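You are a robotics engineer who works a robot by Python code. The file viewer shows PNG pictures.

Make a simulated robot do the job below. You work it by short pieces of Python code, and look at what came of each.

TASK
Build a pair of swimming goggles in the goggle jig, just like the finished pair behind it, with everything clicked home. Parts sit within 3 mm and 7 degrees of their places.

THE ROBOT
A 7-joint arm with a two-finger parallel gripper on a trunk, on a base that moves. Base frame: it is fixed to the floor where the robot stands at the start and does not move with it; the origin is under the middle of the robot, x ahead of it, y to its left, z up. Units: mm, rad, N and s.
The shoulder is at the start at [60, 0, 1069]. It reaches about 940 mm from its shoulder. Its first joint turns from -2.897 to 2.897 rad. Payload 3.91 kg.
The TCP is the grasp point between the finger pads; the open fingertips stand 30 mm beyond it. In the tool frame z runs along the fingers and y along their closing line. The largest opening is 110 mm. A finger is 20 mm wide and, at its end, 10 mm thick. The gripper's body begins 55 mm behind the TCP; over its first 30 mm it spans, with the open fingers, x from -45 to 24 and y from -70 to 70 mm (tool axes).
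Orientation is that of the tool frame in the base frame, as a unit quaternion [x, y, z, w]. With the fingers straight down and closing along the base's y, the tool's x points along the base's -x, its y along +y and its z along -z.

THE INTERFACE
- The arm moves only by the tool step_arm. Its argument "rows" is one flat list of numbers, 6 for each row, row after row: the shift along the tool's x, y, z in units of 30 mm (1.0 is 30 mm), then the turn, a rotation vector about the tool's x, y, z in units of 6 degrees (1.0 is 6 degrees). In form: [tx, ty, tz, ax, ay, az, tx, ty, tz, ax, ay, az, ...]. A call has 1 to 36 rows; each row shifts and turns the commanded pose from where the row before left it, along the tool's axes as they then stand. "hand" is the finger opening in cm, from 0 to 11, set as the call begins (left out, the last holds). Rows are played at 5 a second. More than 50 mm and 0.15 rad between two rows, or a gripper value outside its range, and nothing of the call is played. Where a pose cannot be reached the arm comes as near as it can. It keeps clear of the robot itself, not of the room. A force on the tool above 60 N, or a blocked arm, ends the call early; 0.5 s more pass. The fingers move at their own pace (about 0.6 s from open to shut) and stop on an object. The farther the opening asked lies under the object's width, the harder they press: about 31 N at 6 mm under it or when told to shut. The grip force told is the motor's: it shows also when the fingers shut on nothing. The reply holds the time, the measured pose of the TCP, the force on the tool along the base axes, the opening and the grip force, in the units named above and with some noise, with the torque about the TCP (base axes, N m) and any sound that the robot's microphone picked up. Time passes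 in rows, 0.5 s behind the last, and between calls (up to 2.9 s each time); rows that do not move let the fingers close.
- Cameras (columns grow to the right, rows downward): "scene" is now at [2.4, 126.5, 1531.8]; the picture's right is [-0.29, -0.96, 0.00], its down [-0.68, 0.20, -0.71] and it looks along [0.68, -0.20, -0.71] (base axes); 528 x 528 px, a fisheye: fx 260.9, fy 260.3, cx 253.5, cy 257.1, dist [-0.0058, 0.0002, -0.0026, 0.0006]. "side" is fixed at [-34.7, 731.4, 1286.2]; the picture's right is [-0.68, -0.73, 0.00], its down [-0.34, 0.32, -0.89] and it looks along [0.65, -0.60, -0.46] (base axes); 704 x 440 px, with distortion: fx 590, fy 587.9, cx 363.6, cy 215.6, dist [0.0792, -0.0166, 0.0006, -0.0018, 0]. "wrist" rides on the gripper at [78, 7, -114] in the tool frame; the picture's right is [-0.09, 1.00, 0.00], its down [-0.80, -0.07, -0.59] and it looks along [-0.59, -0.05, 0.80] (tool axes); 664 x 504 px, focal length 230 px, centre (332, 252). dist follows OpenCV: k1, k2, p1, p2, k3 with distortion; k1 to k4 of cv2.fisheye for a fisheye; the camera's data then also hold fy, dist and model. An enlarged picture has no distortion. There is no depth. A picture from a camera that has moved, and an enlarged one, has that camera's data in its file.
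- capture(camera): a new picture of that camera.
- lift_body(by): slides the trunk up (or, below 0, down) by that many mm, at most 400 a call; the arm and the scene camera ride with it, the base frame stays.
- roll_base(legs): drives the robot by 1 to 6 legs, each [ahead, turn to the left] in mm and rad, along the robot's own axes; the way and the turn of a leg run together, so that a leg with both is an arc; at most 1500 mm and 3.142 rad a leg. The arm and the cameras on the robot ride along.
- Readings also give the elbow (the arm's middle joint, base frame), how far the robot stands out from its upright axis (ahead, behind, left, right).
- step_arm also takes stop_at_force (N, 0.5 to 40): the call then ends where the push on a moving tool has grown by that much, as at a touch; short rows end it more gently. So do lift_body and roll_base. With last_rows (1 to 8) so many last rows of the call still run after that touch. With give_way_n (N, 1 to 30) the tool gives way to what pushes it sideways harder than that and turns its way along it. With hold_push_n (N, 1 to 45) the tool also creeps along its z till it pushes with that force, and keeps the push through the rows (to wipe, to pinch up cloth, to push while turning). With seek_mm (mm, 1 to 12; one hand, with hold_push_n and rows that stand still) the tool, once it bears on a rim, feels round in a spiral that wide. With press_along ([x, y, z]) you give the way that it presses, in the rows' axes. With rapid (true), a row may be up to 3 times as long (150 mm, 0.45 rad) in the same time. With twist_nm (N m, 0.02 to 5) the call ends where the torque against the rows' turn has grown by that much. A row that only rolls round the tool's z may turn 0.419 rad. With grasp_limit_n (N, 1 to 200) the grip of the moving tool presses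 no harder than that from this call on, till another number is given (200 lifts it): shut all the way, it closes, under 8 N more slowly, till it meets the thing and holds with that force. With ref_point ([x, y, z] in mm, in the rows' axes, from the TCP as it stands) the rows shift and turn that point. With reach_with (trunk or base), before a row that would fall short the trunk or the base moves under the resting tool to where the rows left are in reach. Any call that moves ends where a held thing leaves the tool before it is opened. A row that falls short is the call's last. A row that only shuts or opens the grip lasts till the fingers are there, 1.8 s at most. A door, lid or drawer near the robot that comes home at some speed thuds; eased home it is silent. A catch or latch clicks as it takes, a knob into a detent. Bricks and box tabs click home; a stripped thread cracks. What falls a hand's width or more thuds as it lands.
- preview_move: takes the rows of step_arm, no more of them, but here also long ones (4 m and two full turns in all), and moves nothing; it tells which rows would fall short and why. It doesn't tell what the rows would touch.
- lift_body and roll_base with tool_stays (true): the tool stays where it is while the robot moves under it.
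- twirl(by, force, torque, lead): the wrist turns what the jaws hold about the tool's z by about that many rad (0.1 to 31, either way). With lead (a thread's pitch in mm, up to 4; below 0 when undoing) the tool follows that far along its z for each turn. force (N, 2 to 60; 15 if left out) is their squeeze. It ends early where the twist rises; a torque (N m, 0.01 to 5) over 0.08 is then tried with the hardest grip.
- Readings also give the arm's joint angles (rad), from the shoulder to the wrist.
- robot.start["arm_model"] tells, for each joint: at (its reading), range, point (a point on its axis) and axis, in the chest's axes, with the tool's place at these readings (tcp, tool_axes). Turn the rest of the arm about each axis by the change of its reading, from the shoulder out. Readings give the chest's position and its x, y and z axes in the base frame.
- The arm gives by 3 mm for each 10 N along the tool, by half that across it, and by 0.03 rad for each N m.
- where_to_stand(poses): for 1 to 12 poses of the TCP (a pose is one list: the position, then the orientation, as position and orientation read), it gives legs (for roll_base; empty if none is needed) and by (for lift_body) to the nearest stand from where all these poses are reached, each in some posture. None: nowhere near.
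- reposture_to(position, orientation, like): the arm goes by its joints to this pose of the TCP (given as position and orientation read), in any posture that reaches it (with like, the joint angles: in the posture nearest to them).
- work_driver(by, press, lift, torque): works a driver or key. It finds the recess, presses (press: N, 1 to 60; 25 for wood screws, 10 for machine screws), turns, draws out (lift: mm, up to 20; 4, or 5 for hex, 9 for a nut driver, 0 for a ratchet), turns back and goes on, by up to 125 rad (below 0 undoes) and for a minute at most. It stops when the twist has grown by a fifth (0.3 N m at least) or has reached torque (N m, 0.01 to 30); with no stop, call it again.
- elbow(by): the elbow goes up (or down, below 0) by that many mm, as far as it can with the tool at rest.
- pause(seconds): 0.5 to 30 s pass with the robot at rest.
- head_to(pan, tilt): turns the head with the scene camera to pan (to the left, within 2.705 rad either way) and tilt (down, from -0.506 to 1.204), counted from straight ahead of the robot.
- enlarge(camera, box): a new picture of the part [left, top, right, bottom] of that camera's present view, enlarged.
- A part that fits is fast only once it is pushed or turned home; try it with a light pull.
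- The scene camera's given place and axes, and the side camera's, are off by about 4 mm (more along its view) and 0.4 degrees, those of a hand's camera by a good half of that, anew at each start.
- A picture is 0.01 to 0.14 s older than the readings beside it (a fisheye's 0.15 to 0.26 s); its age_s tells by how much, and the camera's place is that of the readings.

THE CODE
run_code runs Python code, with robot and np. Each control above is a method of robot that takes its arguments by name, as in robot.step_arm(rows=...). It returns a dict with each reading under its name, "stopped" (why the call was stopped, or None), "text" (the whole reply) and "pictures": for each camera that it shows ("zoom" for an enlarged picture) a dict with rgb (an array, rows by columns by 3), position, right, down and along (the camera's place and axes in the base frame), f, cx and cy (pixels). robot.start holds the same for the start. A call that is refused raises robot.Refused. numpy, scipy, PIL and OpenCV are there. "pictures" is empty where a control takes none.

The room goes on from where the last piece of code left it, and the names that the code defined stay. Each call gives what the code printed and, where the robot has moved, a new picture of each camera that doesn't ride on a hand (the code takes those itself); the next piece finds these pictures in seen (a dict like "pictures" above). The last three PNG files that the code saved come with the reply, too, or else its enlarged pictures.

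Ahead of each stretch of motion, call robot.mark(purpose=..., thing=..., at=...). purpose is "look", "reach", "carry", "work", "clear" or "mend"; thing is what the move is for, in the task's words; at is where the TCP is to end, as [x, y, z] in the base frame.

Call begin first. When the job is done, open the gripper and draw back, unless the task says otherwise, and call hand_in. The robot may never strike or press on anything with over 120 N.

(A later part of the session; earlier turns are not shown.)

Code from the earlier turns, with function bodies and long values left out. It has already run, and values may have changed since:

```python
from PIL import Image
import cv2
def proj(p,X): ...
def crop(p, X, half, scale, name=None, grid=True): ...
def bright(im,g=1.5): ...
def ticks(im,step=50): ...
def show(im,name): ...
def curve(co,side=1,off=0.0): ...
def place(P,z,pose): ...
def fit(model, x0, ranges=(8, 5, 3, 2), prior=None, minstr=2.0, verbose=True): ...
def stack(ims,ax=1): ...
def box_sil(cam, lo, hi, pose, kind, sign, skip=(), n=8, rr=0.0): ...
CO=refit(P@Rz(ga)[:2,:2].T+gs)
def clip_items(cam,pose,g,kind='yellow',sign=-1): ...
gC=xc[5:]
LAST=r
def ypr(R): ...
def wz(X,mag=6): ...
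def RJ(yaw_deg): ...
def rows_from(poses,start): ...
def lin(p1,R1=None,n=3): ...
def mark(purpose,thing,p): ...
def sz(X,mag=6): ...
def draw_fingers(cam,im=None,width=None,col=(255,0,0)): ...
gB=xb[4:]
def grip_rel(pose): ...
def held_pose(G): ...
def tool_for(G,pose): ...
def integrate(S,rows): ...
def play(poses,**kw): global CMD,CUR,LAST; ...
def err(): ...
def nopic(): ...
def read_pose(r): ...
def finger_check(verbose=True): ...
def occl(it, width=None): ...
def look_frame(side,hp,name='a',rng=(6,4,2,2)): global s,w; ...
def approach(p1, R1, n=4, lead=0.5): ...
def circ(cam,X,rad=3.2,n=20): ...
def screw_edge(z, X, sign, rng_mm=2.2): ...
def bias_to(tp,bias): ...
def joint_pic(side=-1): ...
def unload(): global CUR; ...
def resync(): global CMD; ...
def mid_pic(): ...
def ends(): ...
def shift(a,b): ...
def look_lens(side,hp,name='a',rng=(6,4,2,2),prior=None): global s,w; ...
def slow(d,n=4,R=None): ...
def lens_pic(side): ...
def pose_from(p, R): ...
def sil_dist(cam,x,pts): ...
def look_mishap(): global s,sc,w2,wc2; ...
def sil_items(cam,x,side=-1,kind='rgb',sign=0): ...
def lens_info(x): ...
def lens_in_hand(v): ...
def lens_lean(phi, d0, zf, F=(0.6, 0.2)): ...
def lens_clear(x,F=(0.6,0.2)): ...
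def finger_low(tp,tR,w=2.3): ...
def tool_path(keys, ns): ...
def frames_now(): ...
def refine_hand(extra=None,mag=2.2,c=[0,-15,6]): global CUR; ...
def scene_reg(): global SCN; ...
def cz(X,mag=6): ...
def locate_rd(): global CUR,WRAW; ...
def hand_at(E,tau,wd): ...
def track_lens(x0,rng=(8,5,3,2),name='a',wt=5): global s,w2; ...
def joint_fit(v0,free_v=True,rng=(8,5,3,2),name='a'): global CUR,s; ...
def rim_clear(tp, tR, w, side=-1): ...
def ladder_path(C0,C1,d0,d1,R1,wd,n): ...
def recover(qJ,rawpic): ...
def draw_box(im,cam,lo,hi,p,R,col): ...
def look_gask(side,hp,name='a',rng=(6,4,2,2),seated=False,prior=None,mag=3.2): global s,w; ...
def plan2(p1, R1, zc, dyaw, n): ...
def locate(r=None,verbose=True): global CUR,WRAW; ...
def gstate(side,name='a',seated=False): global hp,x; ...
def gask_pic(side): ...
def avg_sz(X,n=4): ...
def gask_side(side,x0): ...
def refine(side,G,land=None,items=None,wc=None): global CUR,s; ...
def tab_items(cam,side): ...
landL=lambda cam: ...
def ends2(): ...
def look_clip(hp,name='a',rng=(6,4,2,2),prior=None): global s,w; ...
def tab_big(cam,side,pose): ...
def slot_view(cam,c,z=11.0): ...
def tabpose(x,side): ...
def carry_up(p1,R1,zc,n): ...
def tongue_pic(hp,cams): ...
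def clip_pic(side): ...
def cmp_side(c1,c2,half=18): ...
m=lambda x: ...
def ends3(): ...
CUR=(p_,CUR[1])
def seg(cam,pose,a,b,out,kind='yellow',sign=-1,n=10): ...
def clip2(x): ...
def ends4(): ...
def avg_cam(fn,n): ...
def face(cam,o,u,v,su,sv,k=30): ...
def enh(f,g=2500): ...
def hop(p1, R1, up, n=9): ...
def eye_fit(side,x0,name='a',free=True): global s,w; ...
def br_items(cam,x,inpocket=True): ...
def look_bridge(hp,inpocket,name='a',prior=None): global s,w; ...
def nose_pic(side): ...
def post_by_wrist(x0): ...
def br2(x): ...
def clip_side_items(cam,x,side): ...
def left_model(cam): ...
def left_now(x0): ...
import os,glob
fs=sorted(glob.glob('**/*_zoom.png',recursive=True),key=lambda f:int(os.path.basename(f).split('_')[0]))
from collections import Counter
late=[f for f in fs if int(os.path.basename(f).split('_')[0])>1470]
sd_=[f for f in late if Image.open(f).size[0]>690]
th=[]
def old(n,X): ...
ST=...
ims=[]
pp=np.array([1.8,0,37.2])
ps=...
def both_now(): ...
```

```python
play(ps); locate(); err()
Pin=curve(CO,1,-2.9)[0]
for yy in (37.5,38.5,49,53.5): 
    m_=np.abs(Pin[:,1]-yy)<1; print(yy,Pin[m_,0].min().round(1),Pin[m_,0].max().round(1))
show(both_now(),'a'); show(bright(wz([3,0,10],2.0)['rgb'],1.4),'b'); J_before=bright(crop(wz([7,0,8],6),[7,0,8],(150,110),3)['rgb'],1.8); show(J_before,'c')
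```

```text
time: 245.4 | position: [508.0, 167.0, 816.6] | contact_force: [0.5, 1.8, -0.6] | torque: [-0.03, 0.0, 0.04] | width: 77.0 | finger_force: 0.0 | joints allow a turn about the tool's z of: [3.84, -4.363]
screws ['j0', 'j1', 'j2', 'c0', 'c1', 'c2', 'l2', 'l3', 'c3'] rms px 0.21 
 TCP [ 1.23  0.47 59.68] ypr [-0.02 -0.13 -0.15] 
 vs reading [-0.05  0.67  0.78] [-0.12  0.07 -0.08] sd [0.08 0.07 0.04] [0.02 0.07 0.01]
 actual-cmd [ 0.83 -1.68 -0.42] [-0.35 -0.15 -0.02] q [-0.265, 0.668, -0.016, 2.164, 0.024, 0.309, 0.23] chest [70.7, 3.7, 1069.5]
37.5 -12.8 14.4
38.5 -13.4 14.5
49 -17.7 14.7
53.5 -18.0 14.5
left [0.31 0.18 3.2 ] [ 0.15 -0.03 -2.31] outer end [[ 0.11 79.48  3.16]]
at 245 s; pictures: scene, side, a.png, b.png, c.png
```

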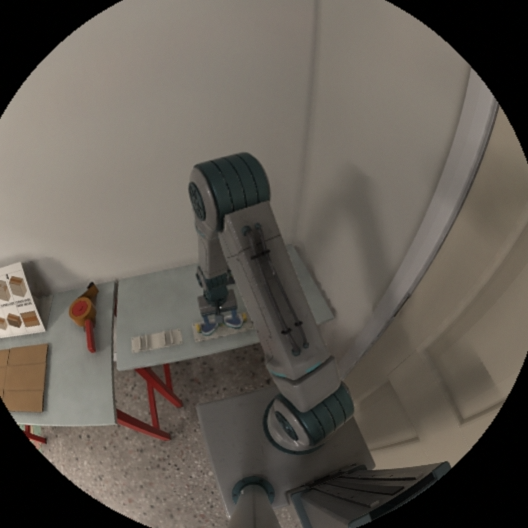

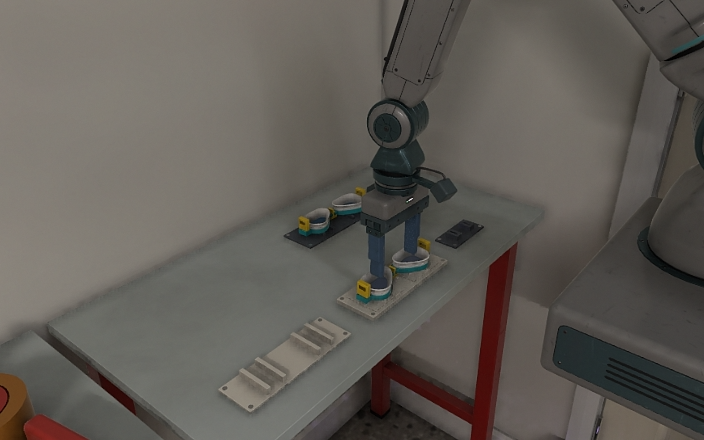

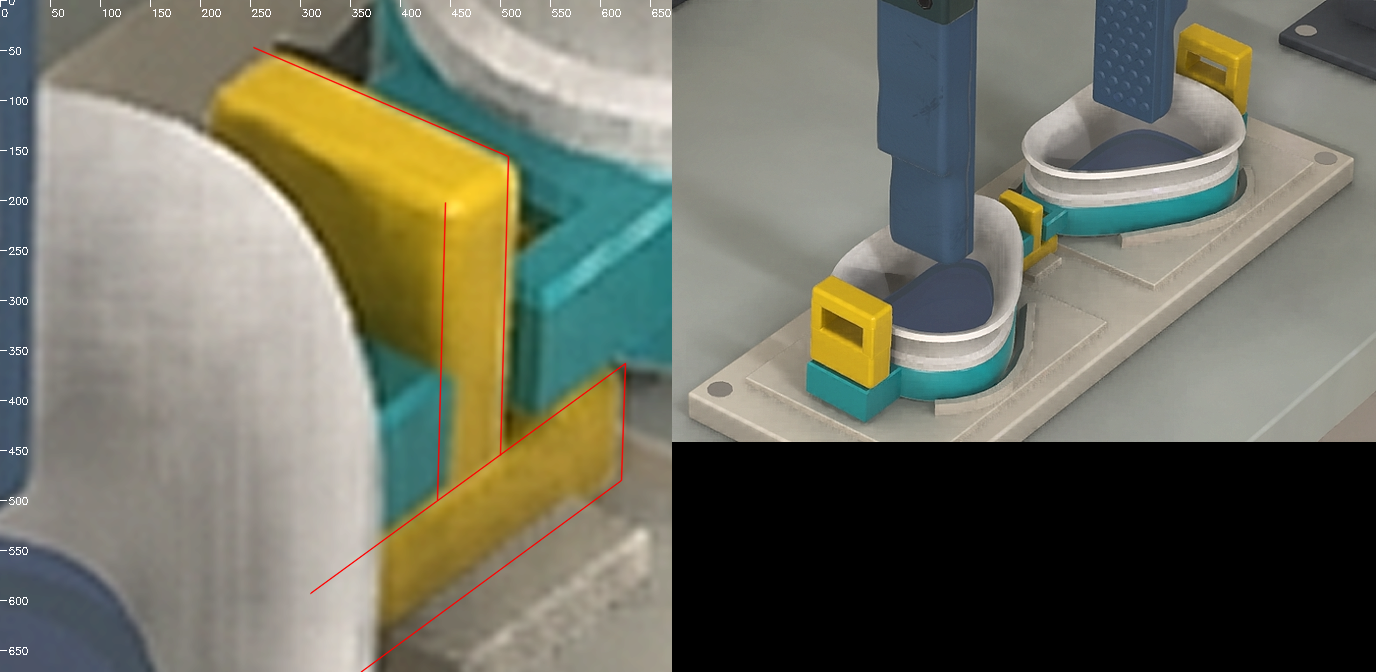

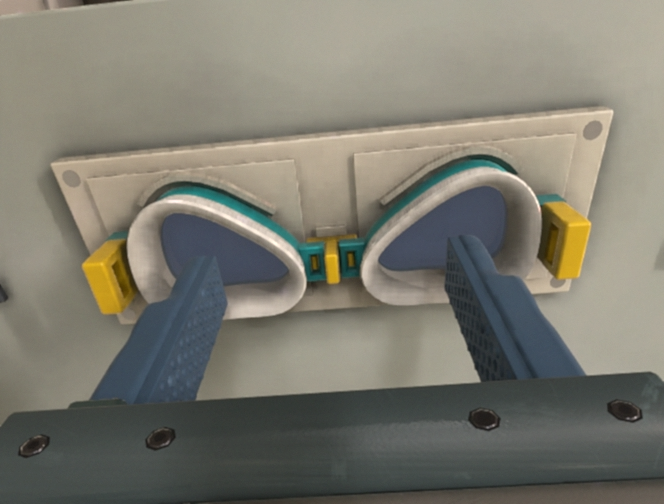

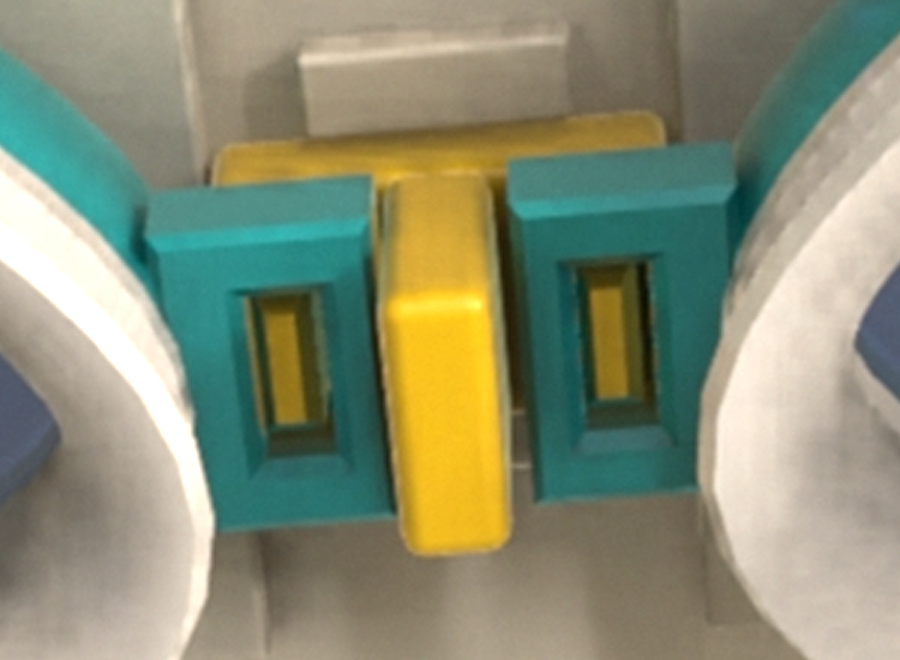

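```python
mark('work','both eyepieces onto the nose bridge',pp)
ps=approach(np.array([1.8,0,40.0]),RJ(0),4,0.6)+[(np.array([1.8,0,z]),RJ(0)) for z in (38,36,34,32,30,28,27,27)]
r=play(ps); print(r.get('heard')); locate(); err()
show(both_now(),'a'); show(stack([J_before,bright(crop(wz([7,0,8],6),[7,0,8],(150,110),3)['rgb'],1.8)]),'c')
```

```text
time: 247.9 | position: [508.7, 165.8, 792.6] | contact_force: [-1.7, -1.0, 27.3] | torque: [-0.02, 0.13, -0.01] | width: 77.0 | finger_force: 0.1 | joints allow a turn about the tool's z of: [3.84, -4.363] | heard: snap, snap
snap, snap
screws ['j0', 'j1', 'j2', 'c0', 'c1', 'l2', 'l3', 'c3'] rms px 0.30 
 TCP [ 1.93  0.34 36.75] ypr [ 0.04  0.01 -0.3 ] 
 vs reading [0.13 1.83 1.84] [-0.08  0.06 -0.01] sd [0.06 0.06 0.04] [0.02 0.07 0.01]
 actual-cmd [ 0.97 -1.43  9.33] [-0.31 -0.14 -0.32] q [-0.26, 0.733, -0.012, 2.147, 0.026, 0.26, 0.227] chest [69.3, 3.4, 1068.6]
left [0.31 0.48 2.26] [0.15 0.02 0.12] outer end [[ 0.1  79.78  2.29]]
at 248 s; pictures: scene, side, a.png, c.png
```

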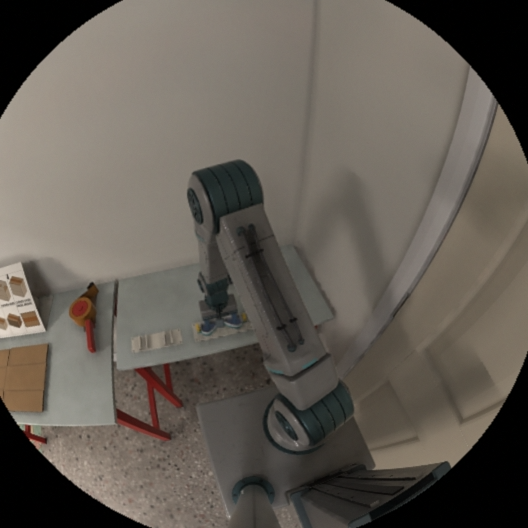

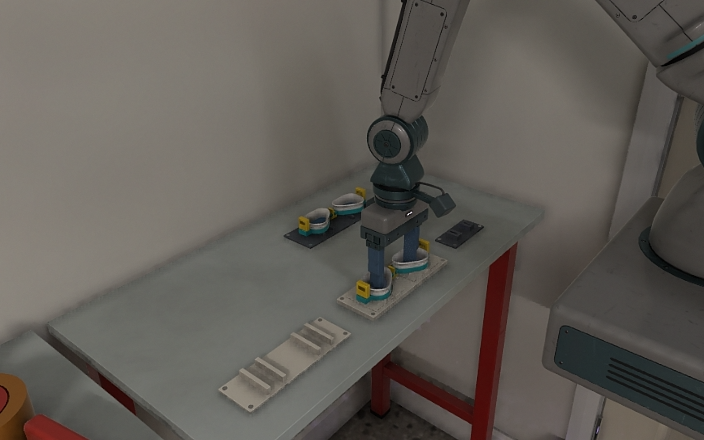

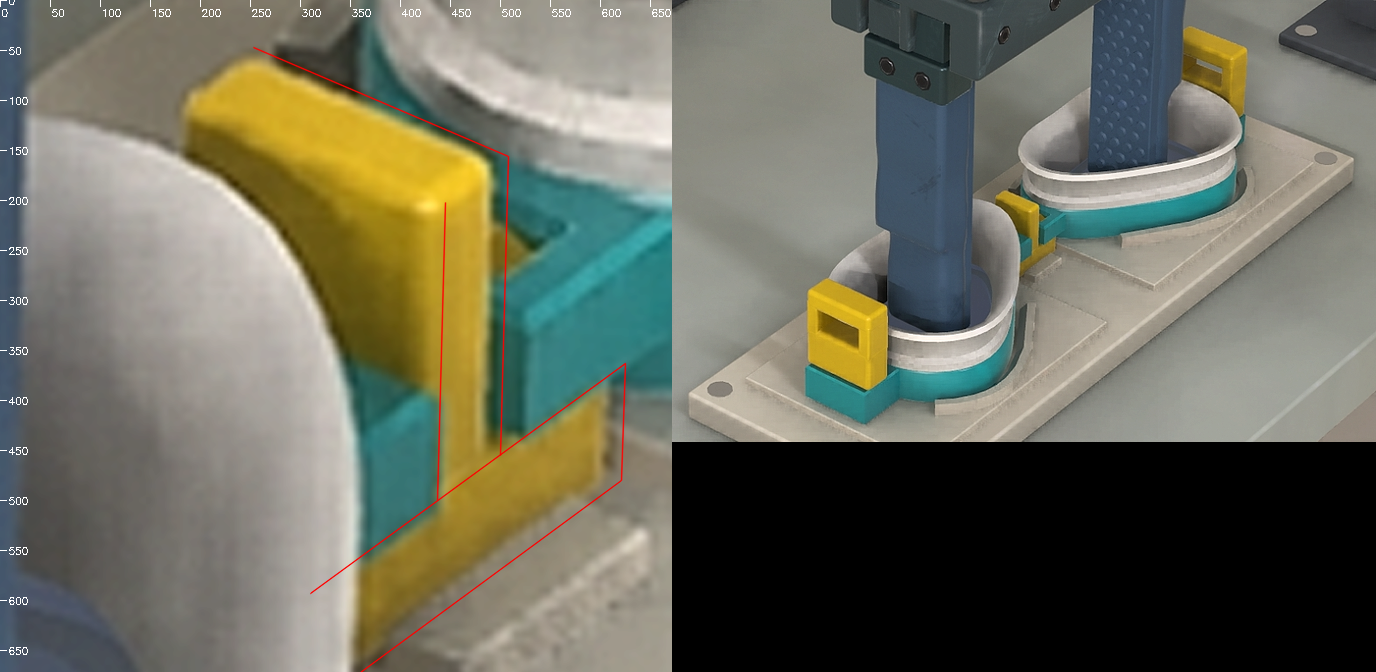

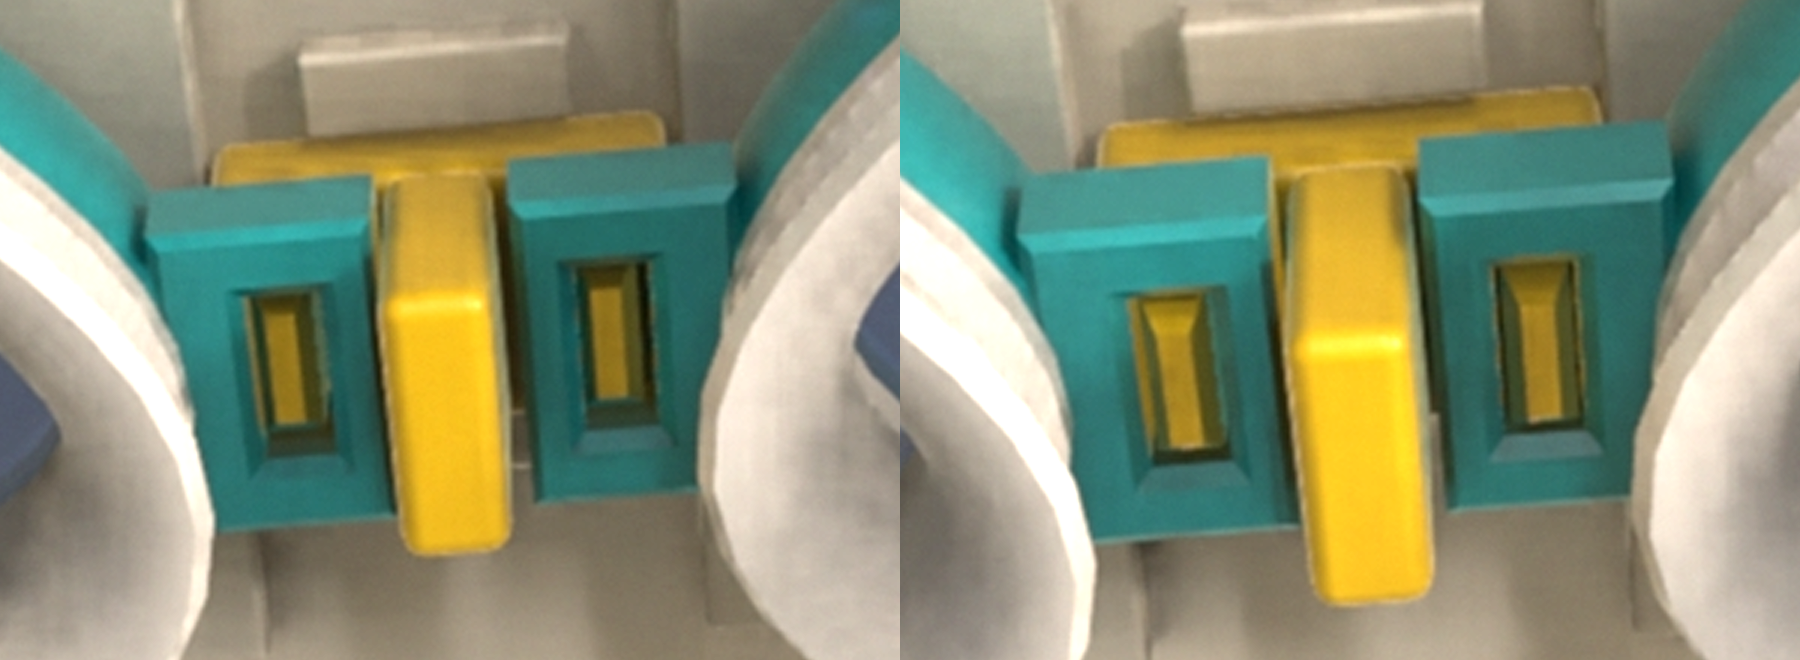

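```python
unload(); mark('clear','goggles',[0,0,125])
p0_=CUR[0].copy()
r=play([(np.r_[p0_[:2],z],CUR[1]) for z in (31,37,46,60,79,98,113,122,125)]); locate()
show(both_now(),'a')
show(stack([bright(wz([3,0,10],3.0)['rgb'],1.4),bright(sz([0,0,10])['rgb'],1.4),bright(sz([210,-90,10])['rgb'],1.4)]),'b')
wa=wz([0,0,15],3.0); sa=avg_sz([0,0,12],2)
for side in (1,-1):
    c=[0,79.3*side,22]; w_=wz(c,6); s_=sz(c); it=lambda x:clip_items(w_,x,gC)+[(a,X,b,c_,mk&((X[:,2]>25)|(side>0)),k,sg) for a,X,b,c_,mk,k,sg in clip_items(s_,x,gC)]
    xc=fit(it,[0.3,79.3*side,11,0],(5,3,2),verbose=False); print('clip',side,xc[:3],np.degrees(xc[3]))
    eye_fit(side,[0.3,0.3,2.25,0,0,0],'e%d'%side)
w_=wz([7,0,12],6); s_=sz([7,0,12]); it=lambda x:sum([box_sil(cm,[-gB[3],-gB[4],15],[gB[3],gB[4],gB[5]],x,'yellow',-1,skip=[(2,0)],rr=0.5) for cm in (w_,s_)],[])
xb=fit(it,[7.2,0.3,0,0],(5,3,2),verbose=False); print('bridge',xb[:3],np.degrees(xb[3]))
show(both_now(),'a'); show(stack([bright(sz([0,0,10])['rgb'],1.4),bright(sz([210,-90,10])['rgb'],1.4)]),'b'); show(cv2.resize(bright(wa['rgb'],1.4),None,fx=2,fy=2,interpolation=cv2.INTER_CUBIC),'c')
```

```text
time: 250.1 | position: [509.4, 167.2, 882.2] | contact_force: [-0.9, -1.1, 0.3] | torque: [-0.02, -0.01, 0.0] | width: 76.9 | finger_force: 0.0 | joints allow a turn about the tool's z of: [3.84, -4.189]
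screws ['j0', 'j1', 'j2', 'c0', 'c1', 'c2', 'l0', 'l2', 'l3', 'c3'] rms px 0.23 
 TCP [  2.26  -0.22 123.99] ypr [ 0.04 -0.13 -0.15] 
 vs reading [-0.43 -0.02 -0.52] [-0.11  0.07 -0.02] sd [0.17 0.06 0.03] [0.01 0.08 0.01]
left [0.31 0.49 2.33] [0.17 0.01 0.17] outer end [[ 0.08 79.79  2.35]]
clip 1 [ 0.18 79.63 11.06] -0.3034146647921209
  n 391 med 0.24 inl 0.80
eyepiece 1 [0.05 0.65 2.43] [-0.01  0.02  0.05] slot [6.99 7.65 2.43] centre [ 0.06 43.65  2.45]
clip -1 [  0.43 -79.21  11.13] -3.2363791395735366
  n 633 med 0.32 inl 0.79
eyepiece -1 [-0.02  0.21  2.53] [ 0.38 -0.02  0.  ] slot [ 6.96 -6.74  2.53] centre [  0.27 -42.79   2.54]
bridge [ 7.2  -0.03 -0.07] 6.269717462588461
left [0.31 0.49 2.33] [0.17 0.01 0.17] outer end [[ 0.08 79.79  2.35]]
at 250 s; pictures: scene, side, a.png, b.png, c.png
```

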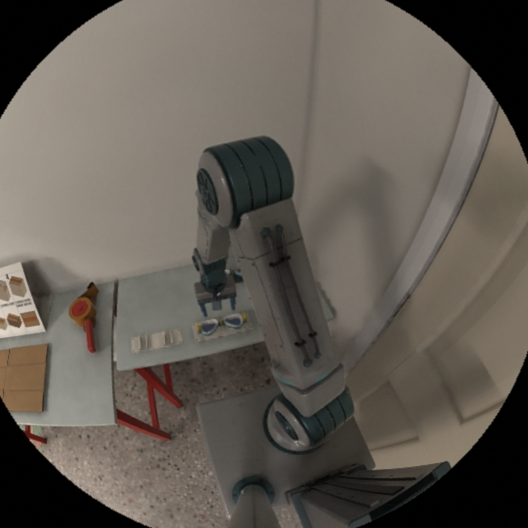

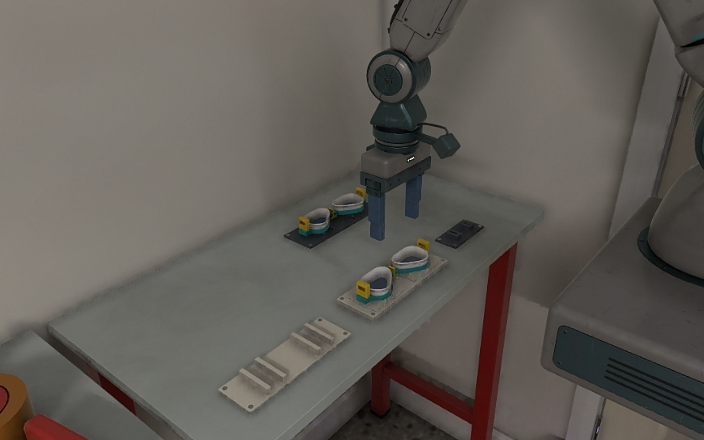

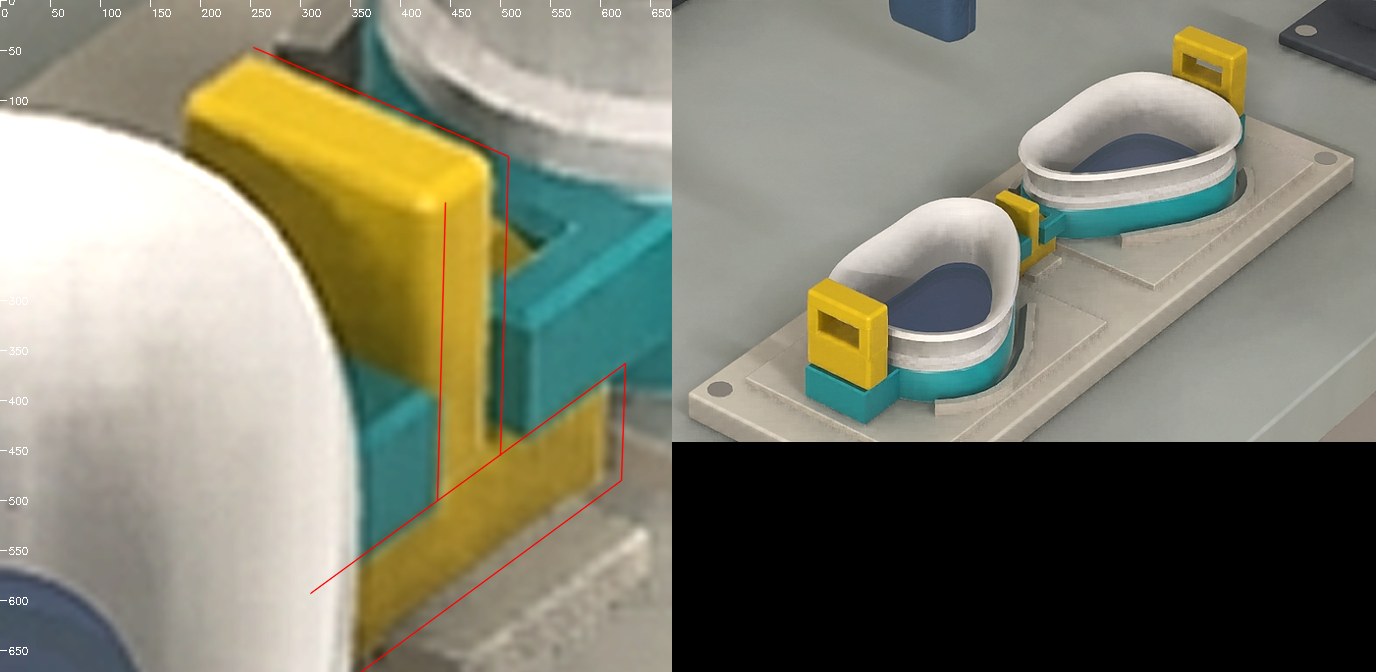

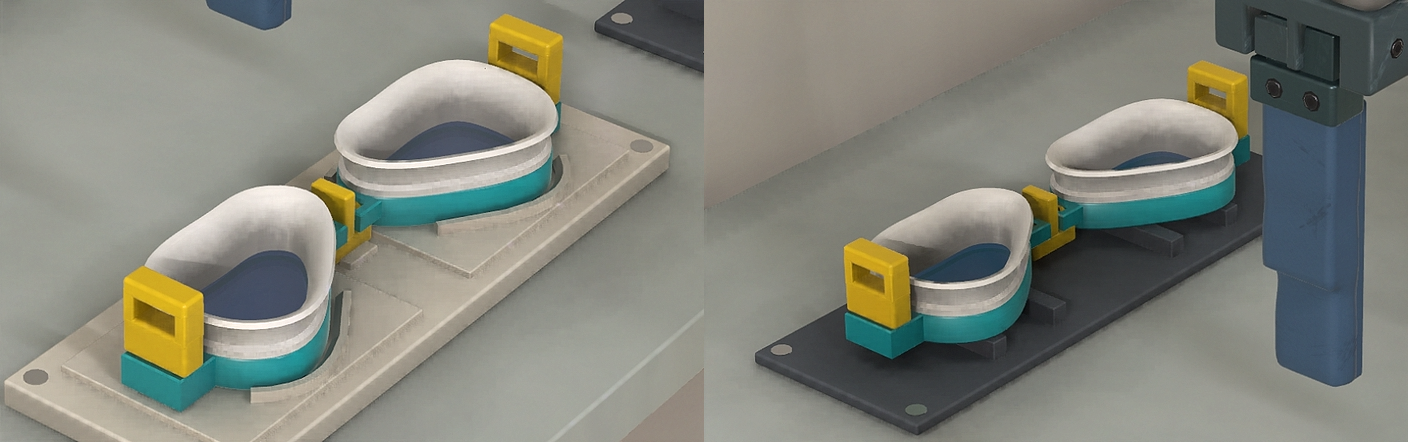

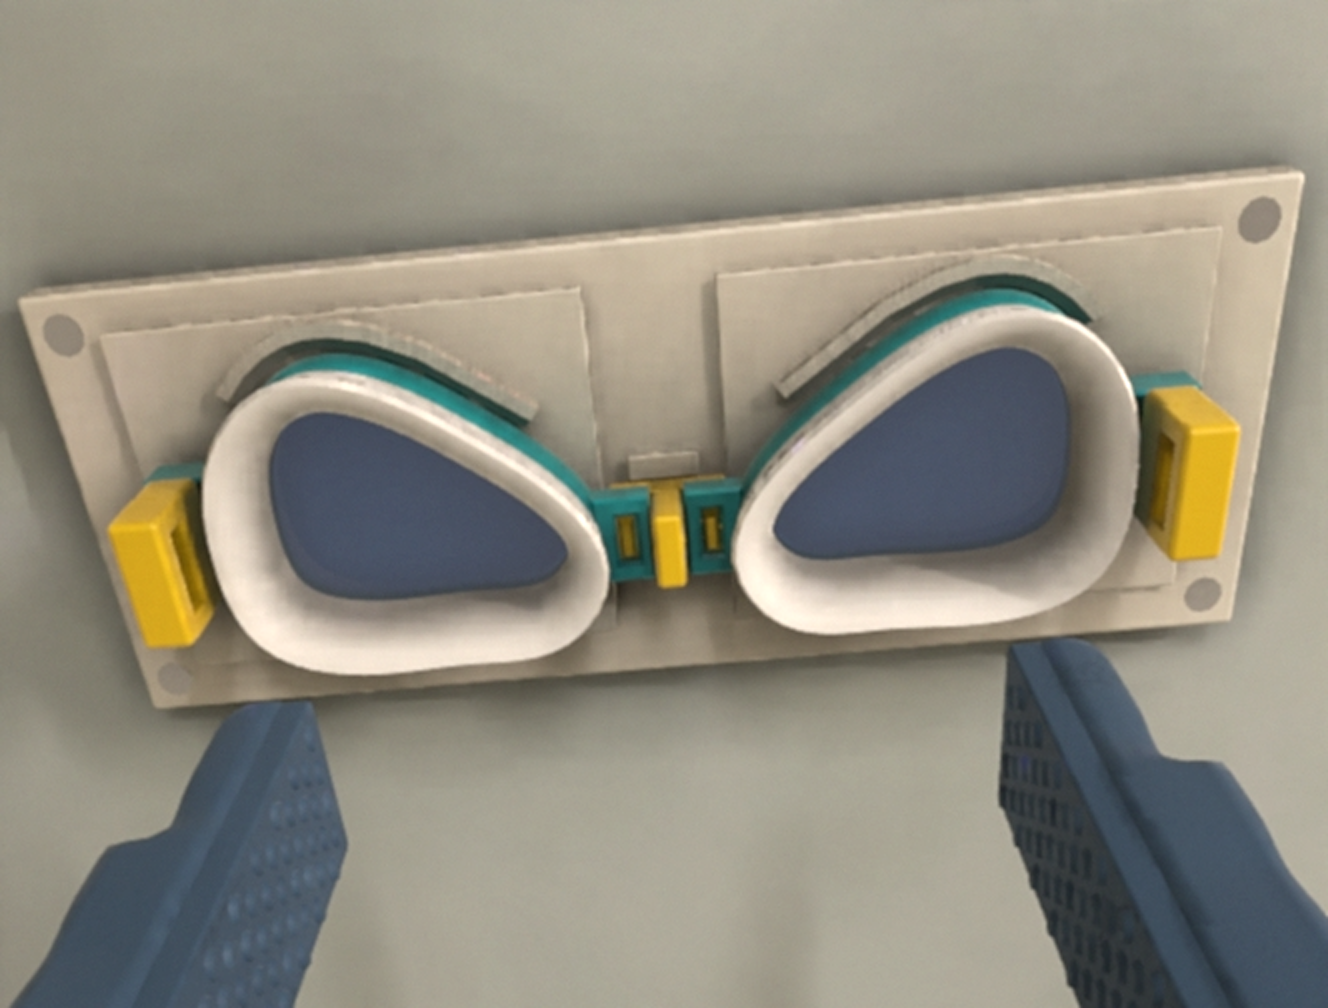

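```python
from PIL import Image
r = robot.capture(camera="wrist")
Image.fromarray(r["pictures"]["wrist"]["rgb"]).save("final_wrist.png")
print(r["text"][:800])
r2 = robot.capture(camera="side")
Image.fromarray(r2["pictures"]["side"]["rgb"]).save("final_side.png")
r3 = robot.capture(camera="scene")
Image.fromarray(r3["pictures"]["scene"]["rgb"]).save("final_scene.png")
```

```text
taken
at 250 s; pictures: final_wrist.png, final_side.png, final_scene.png
```

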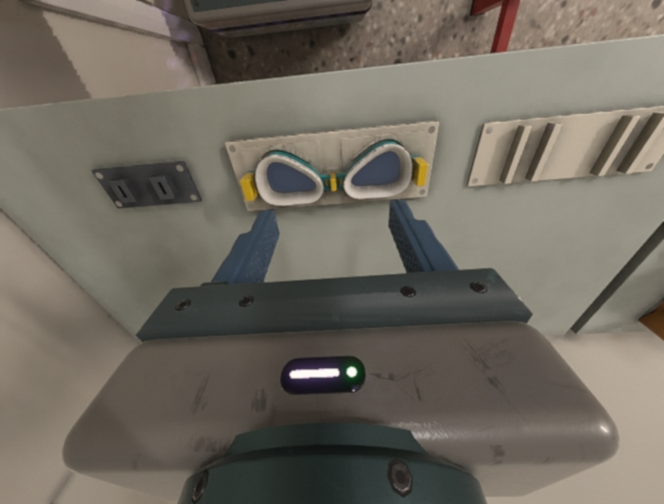

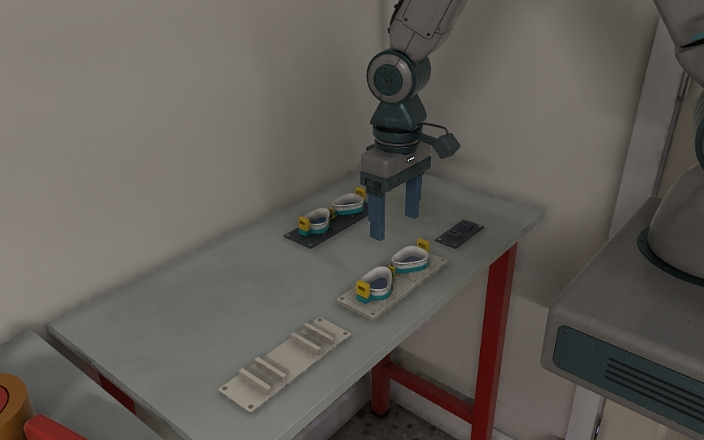

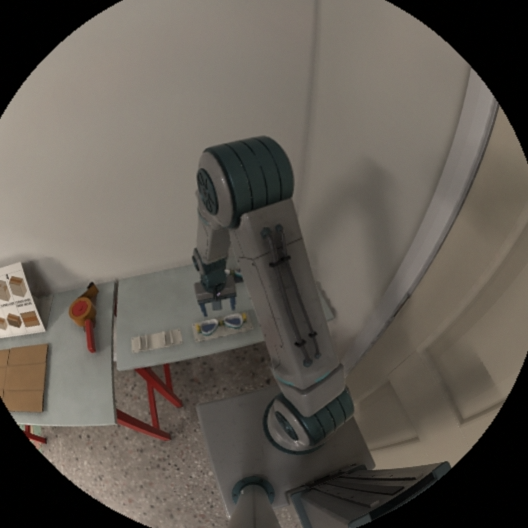

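Request:
hand_in()

```text
Handed in.
```

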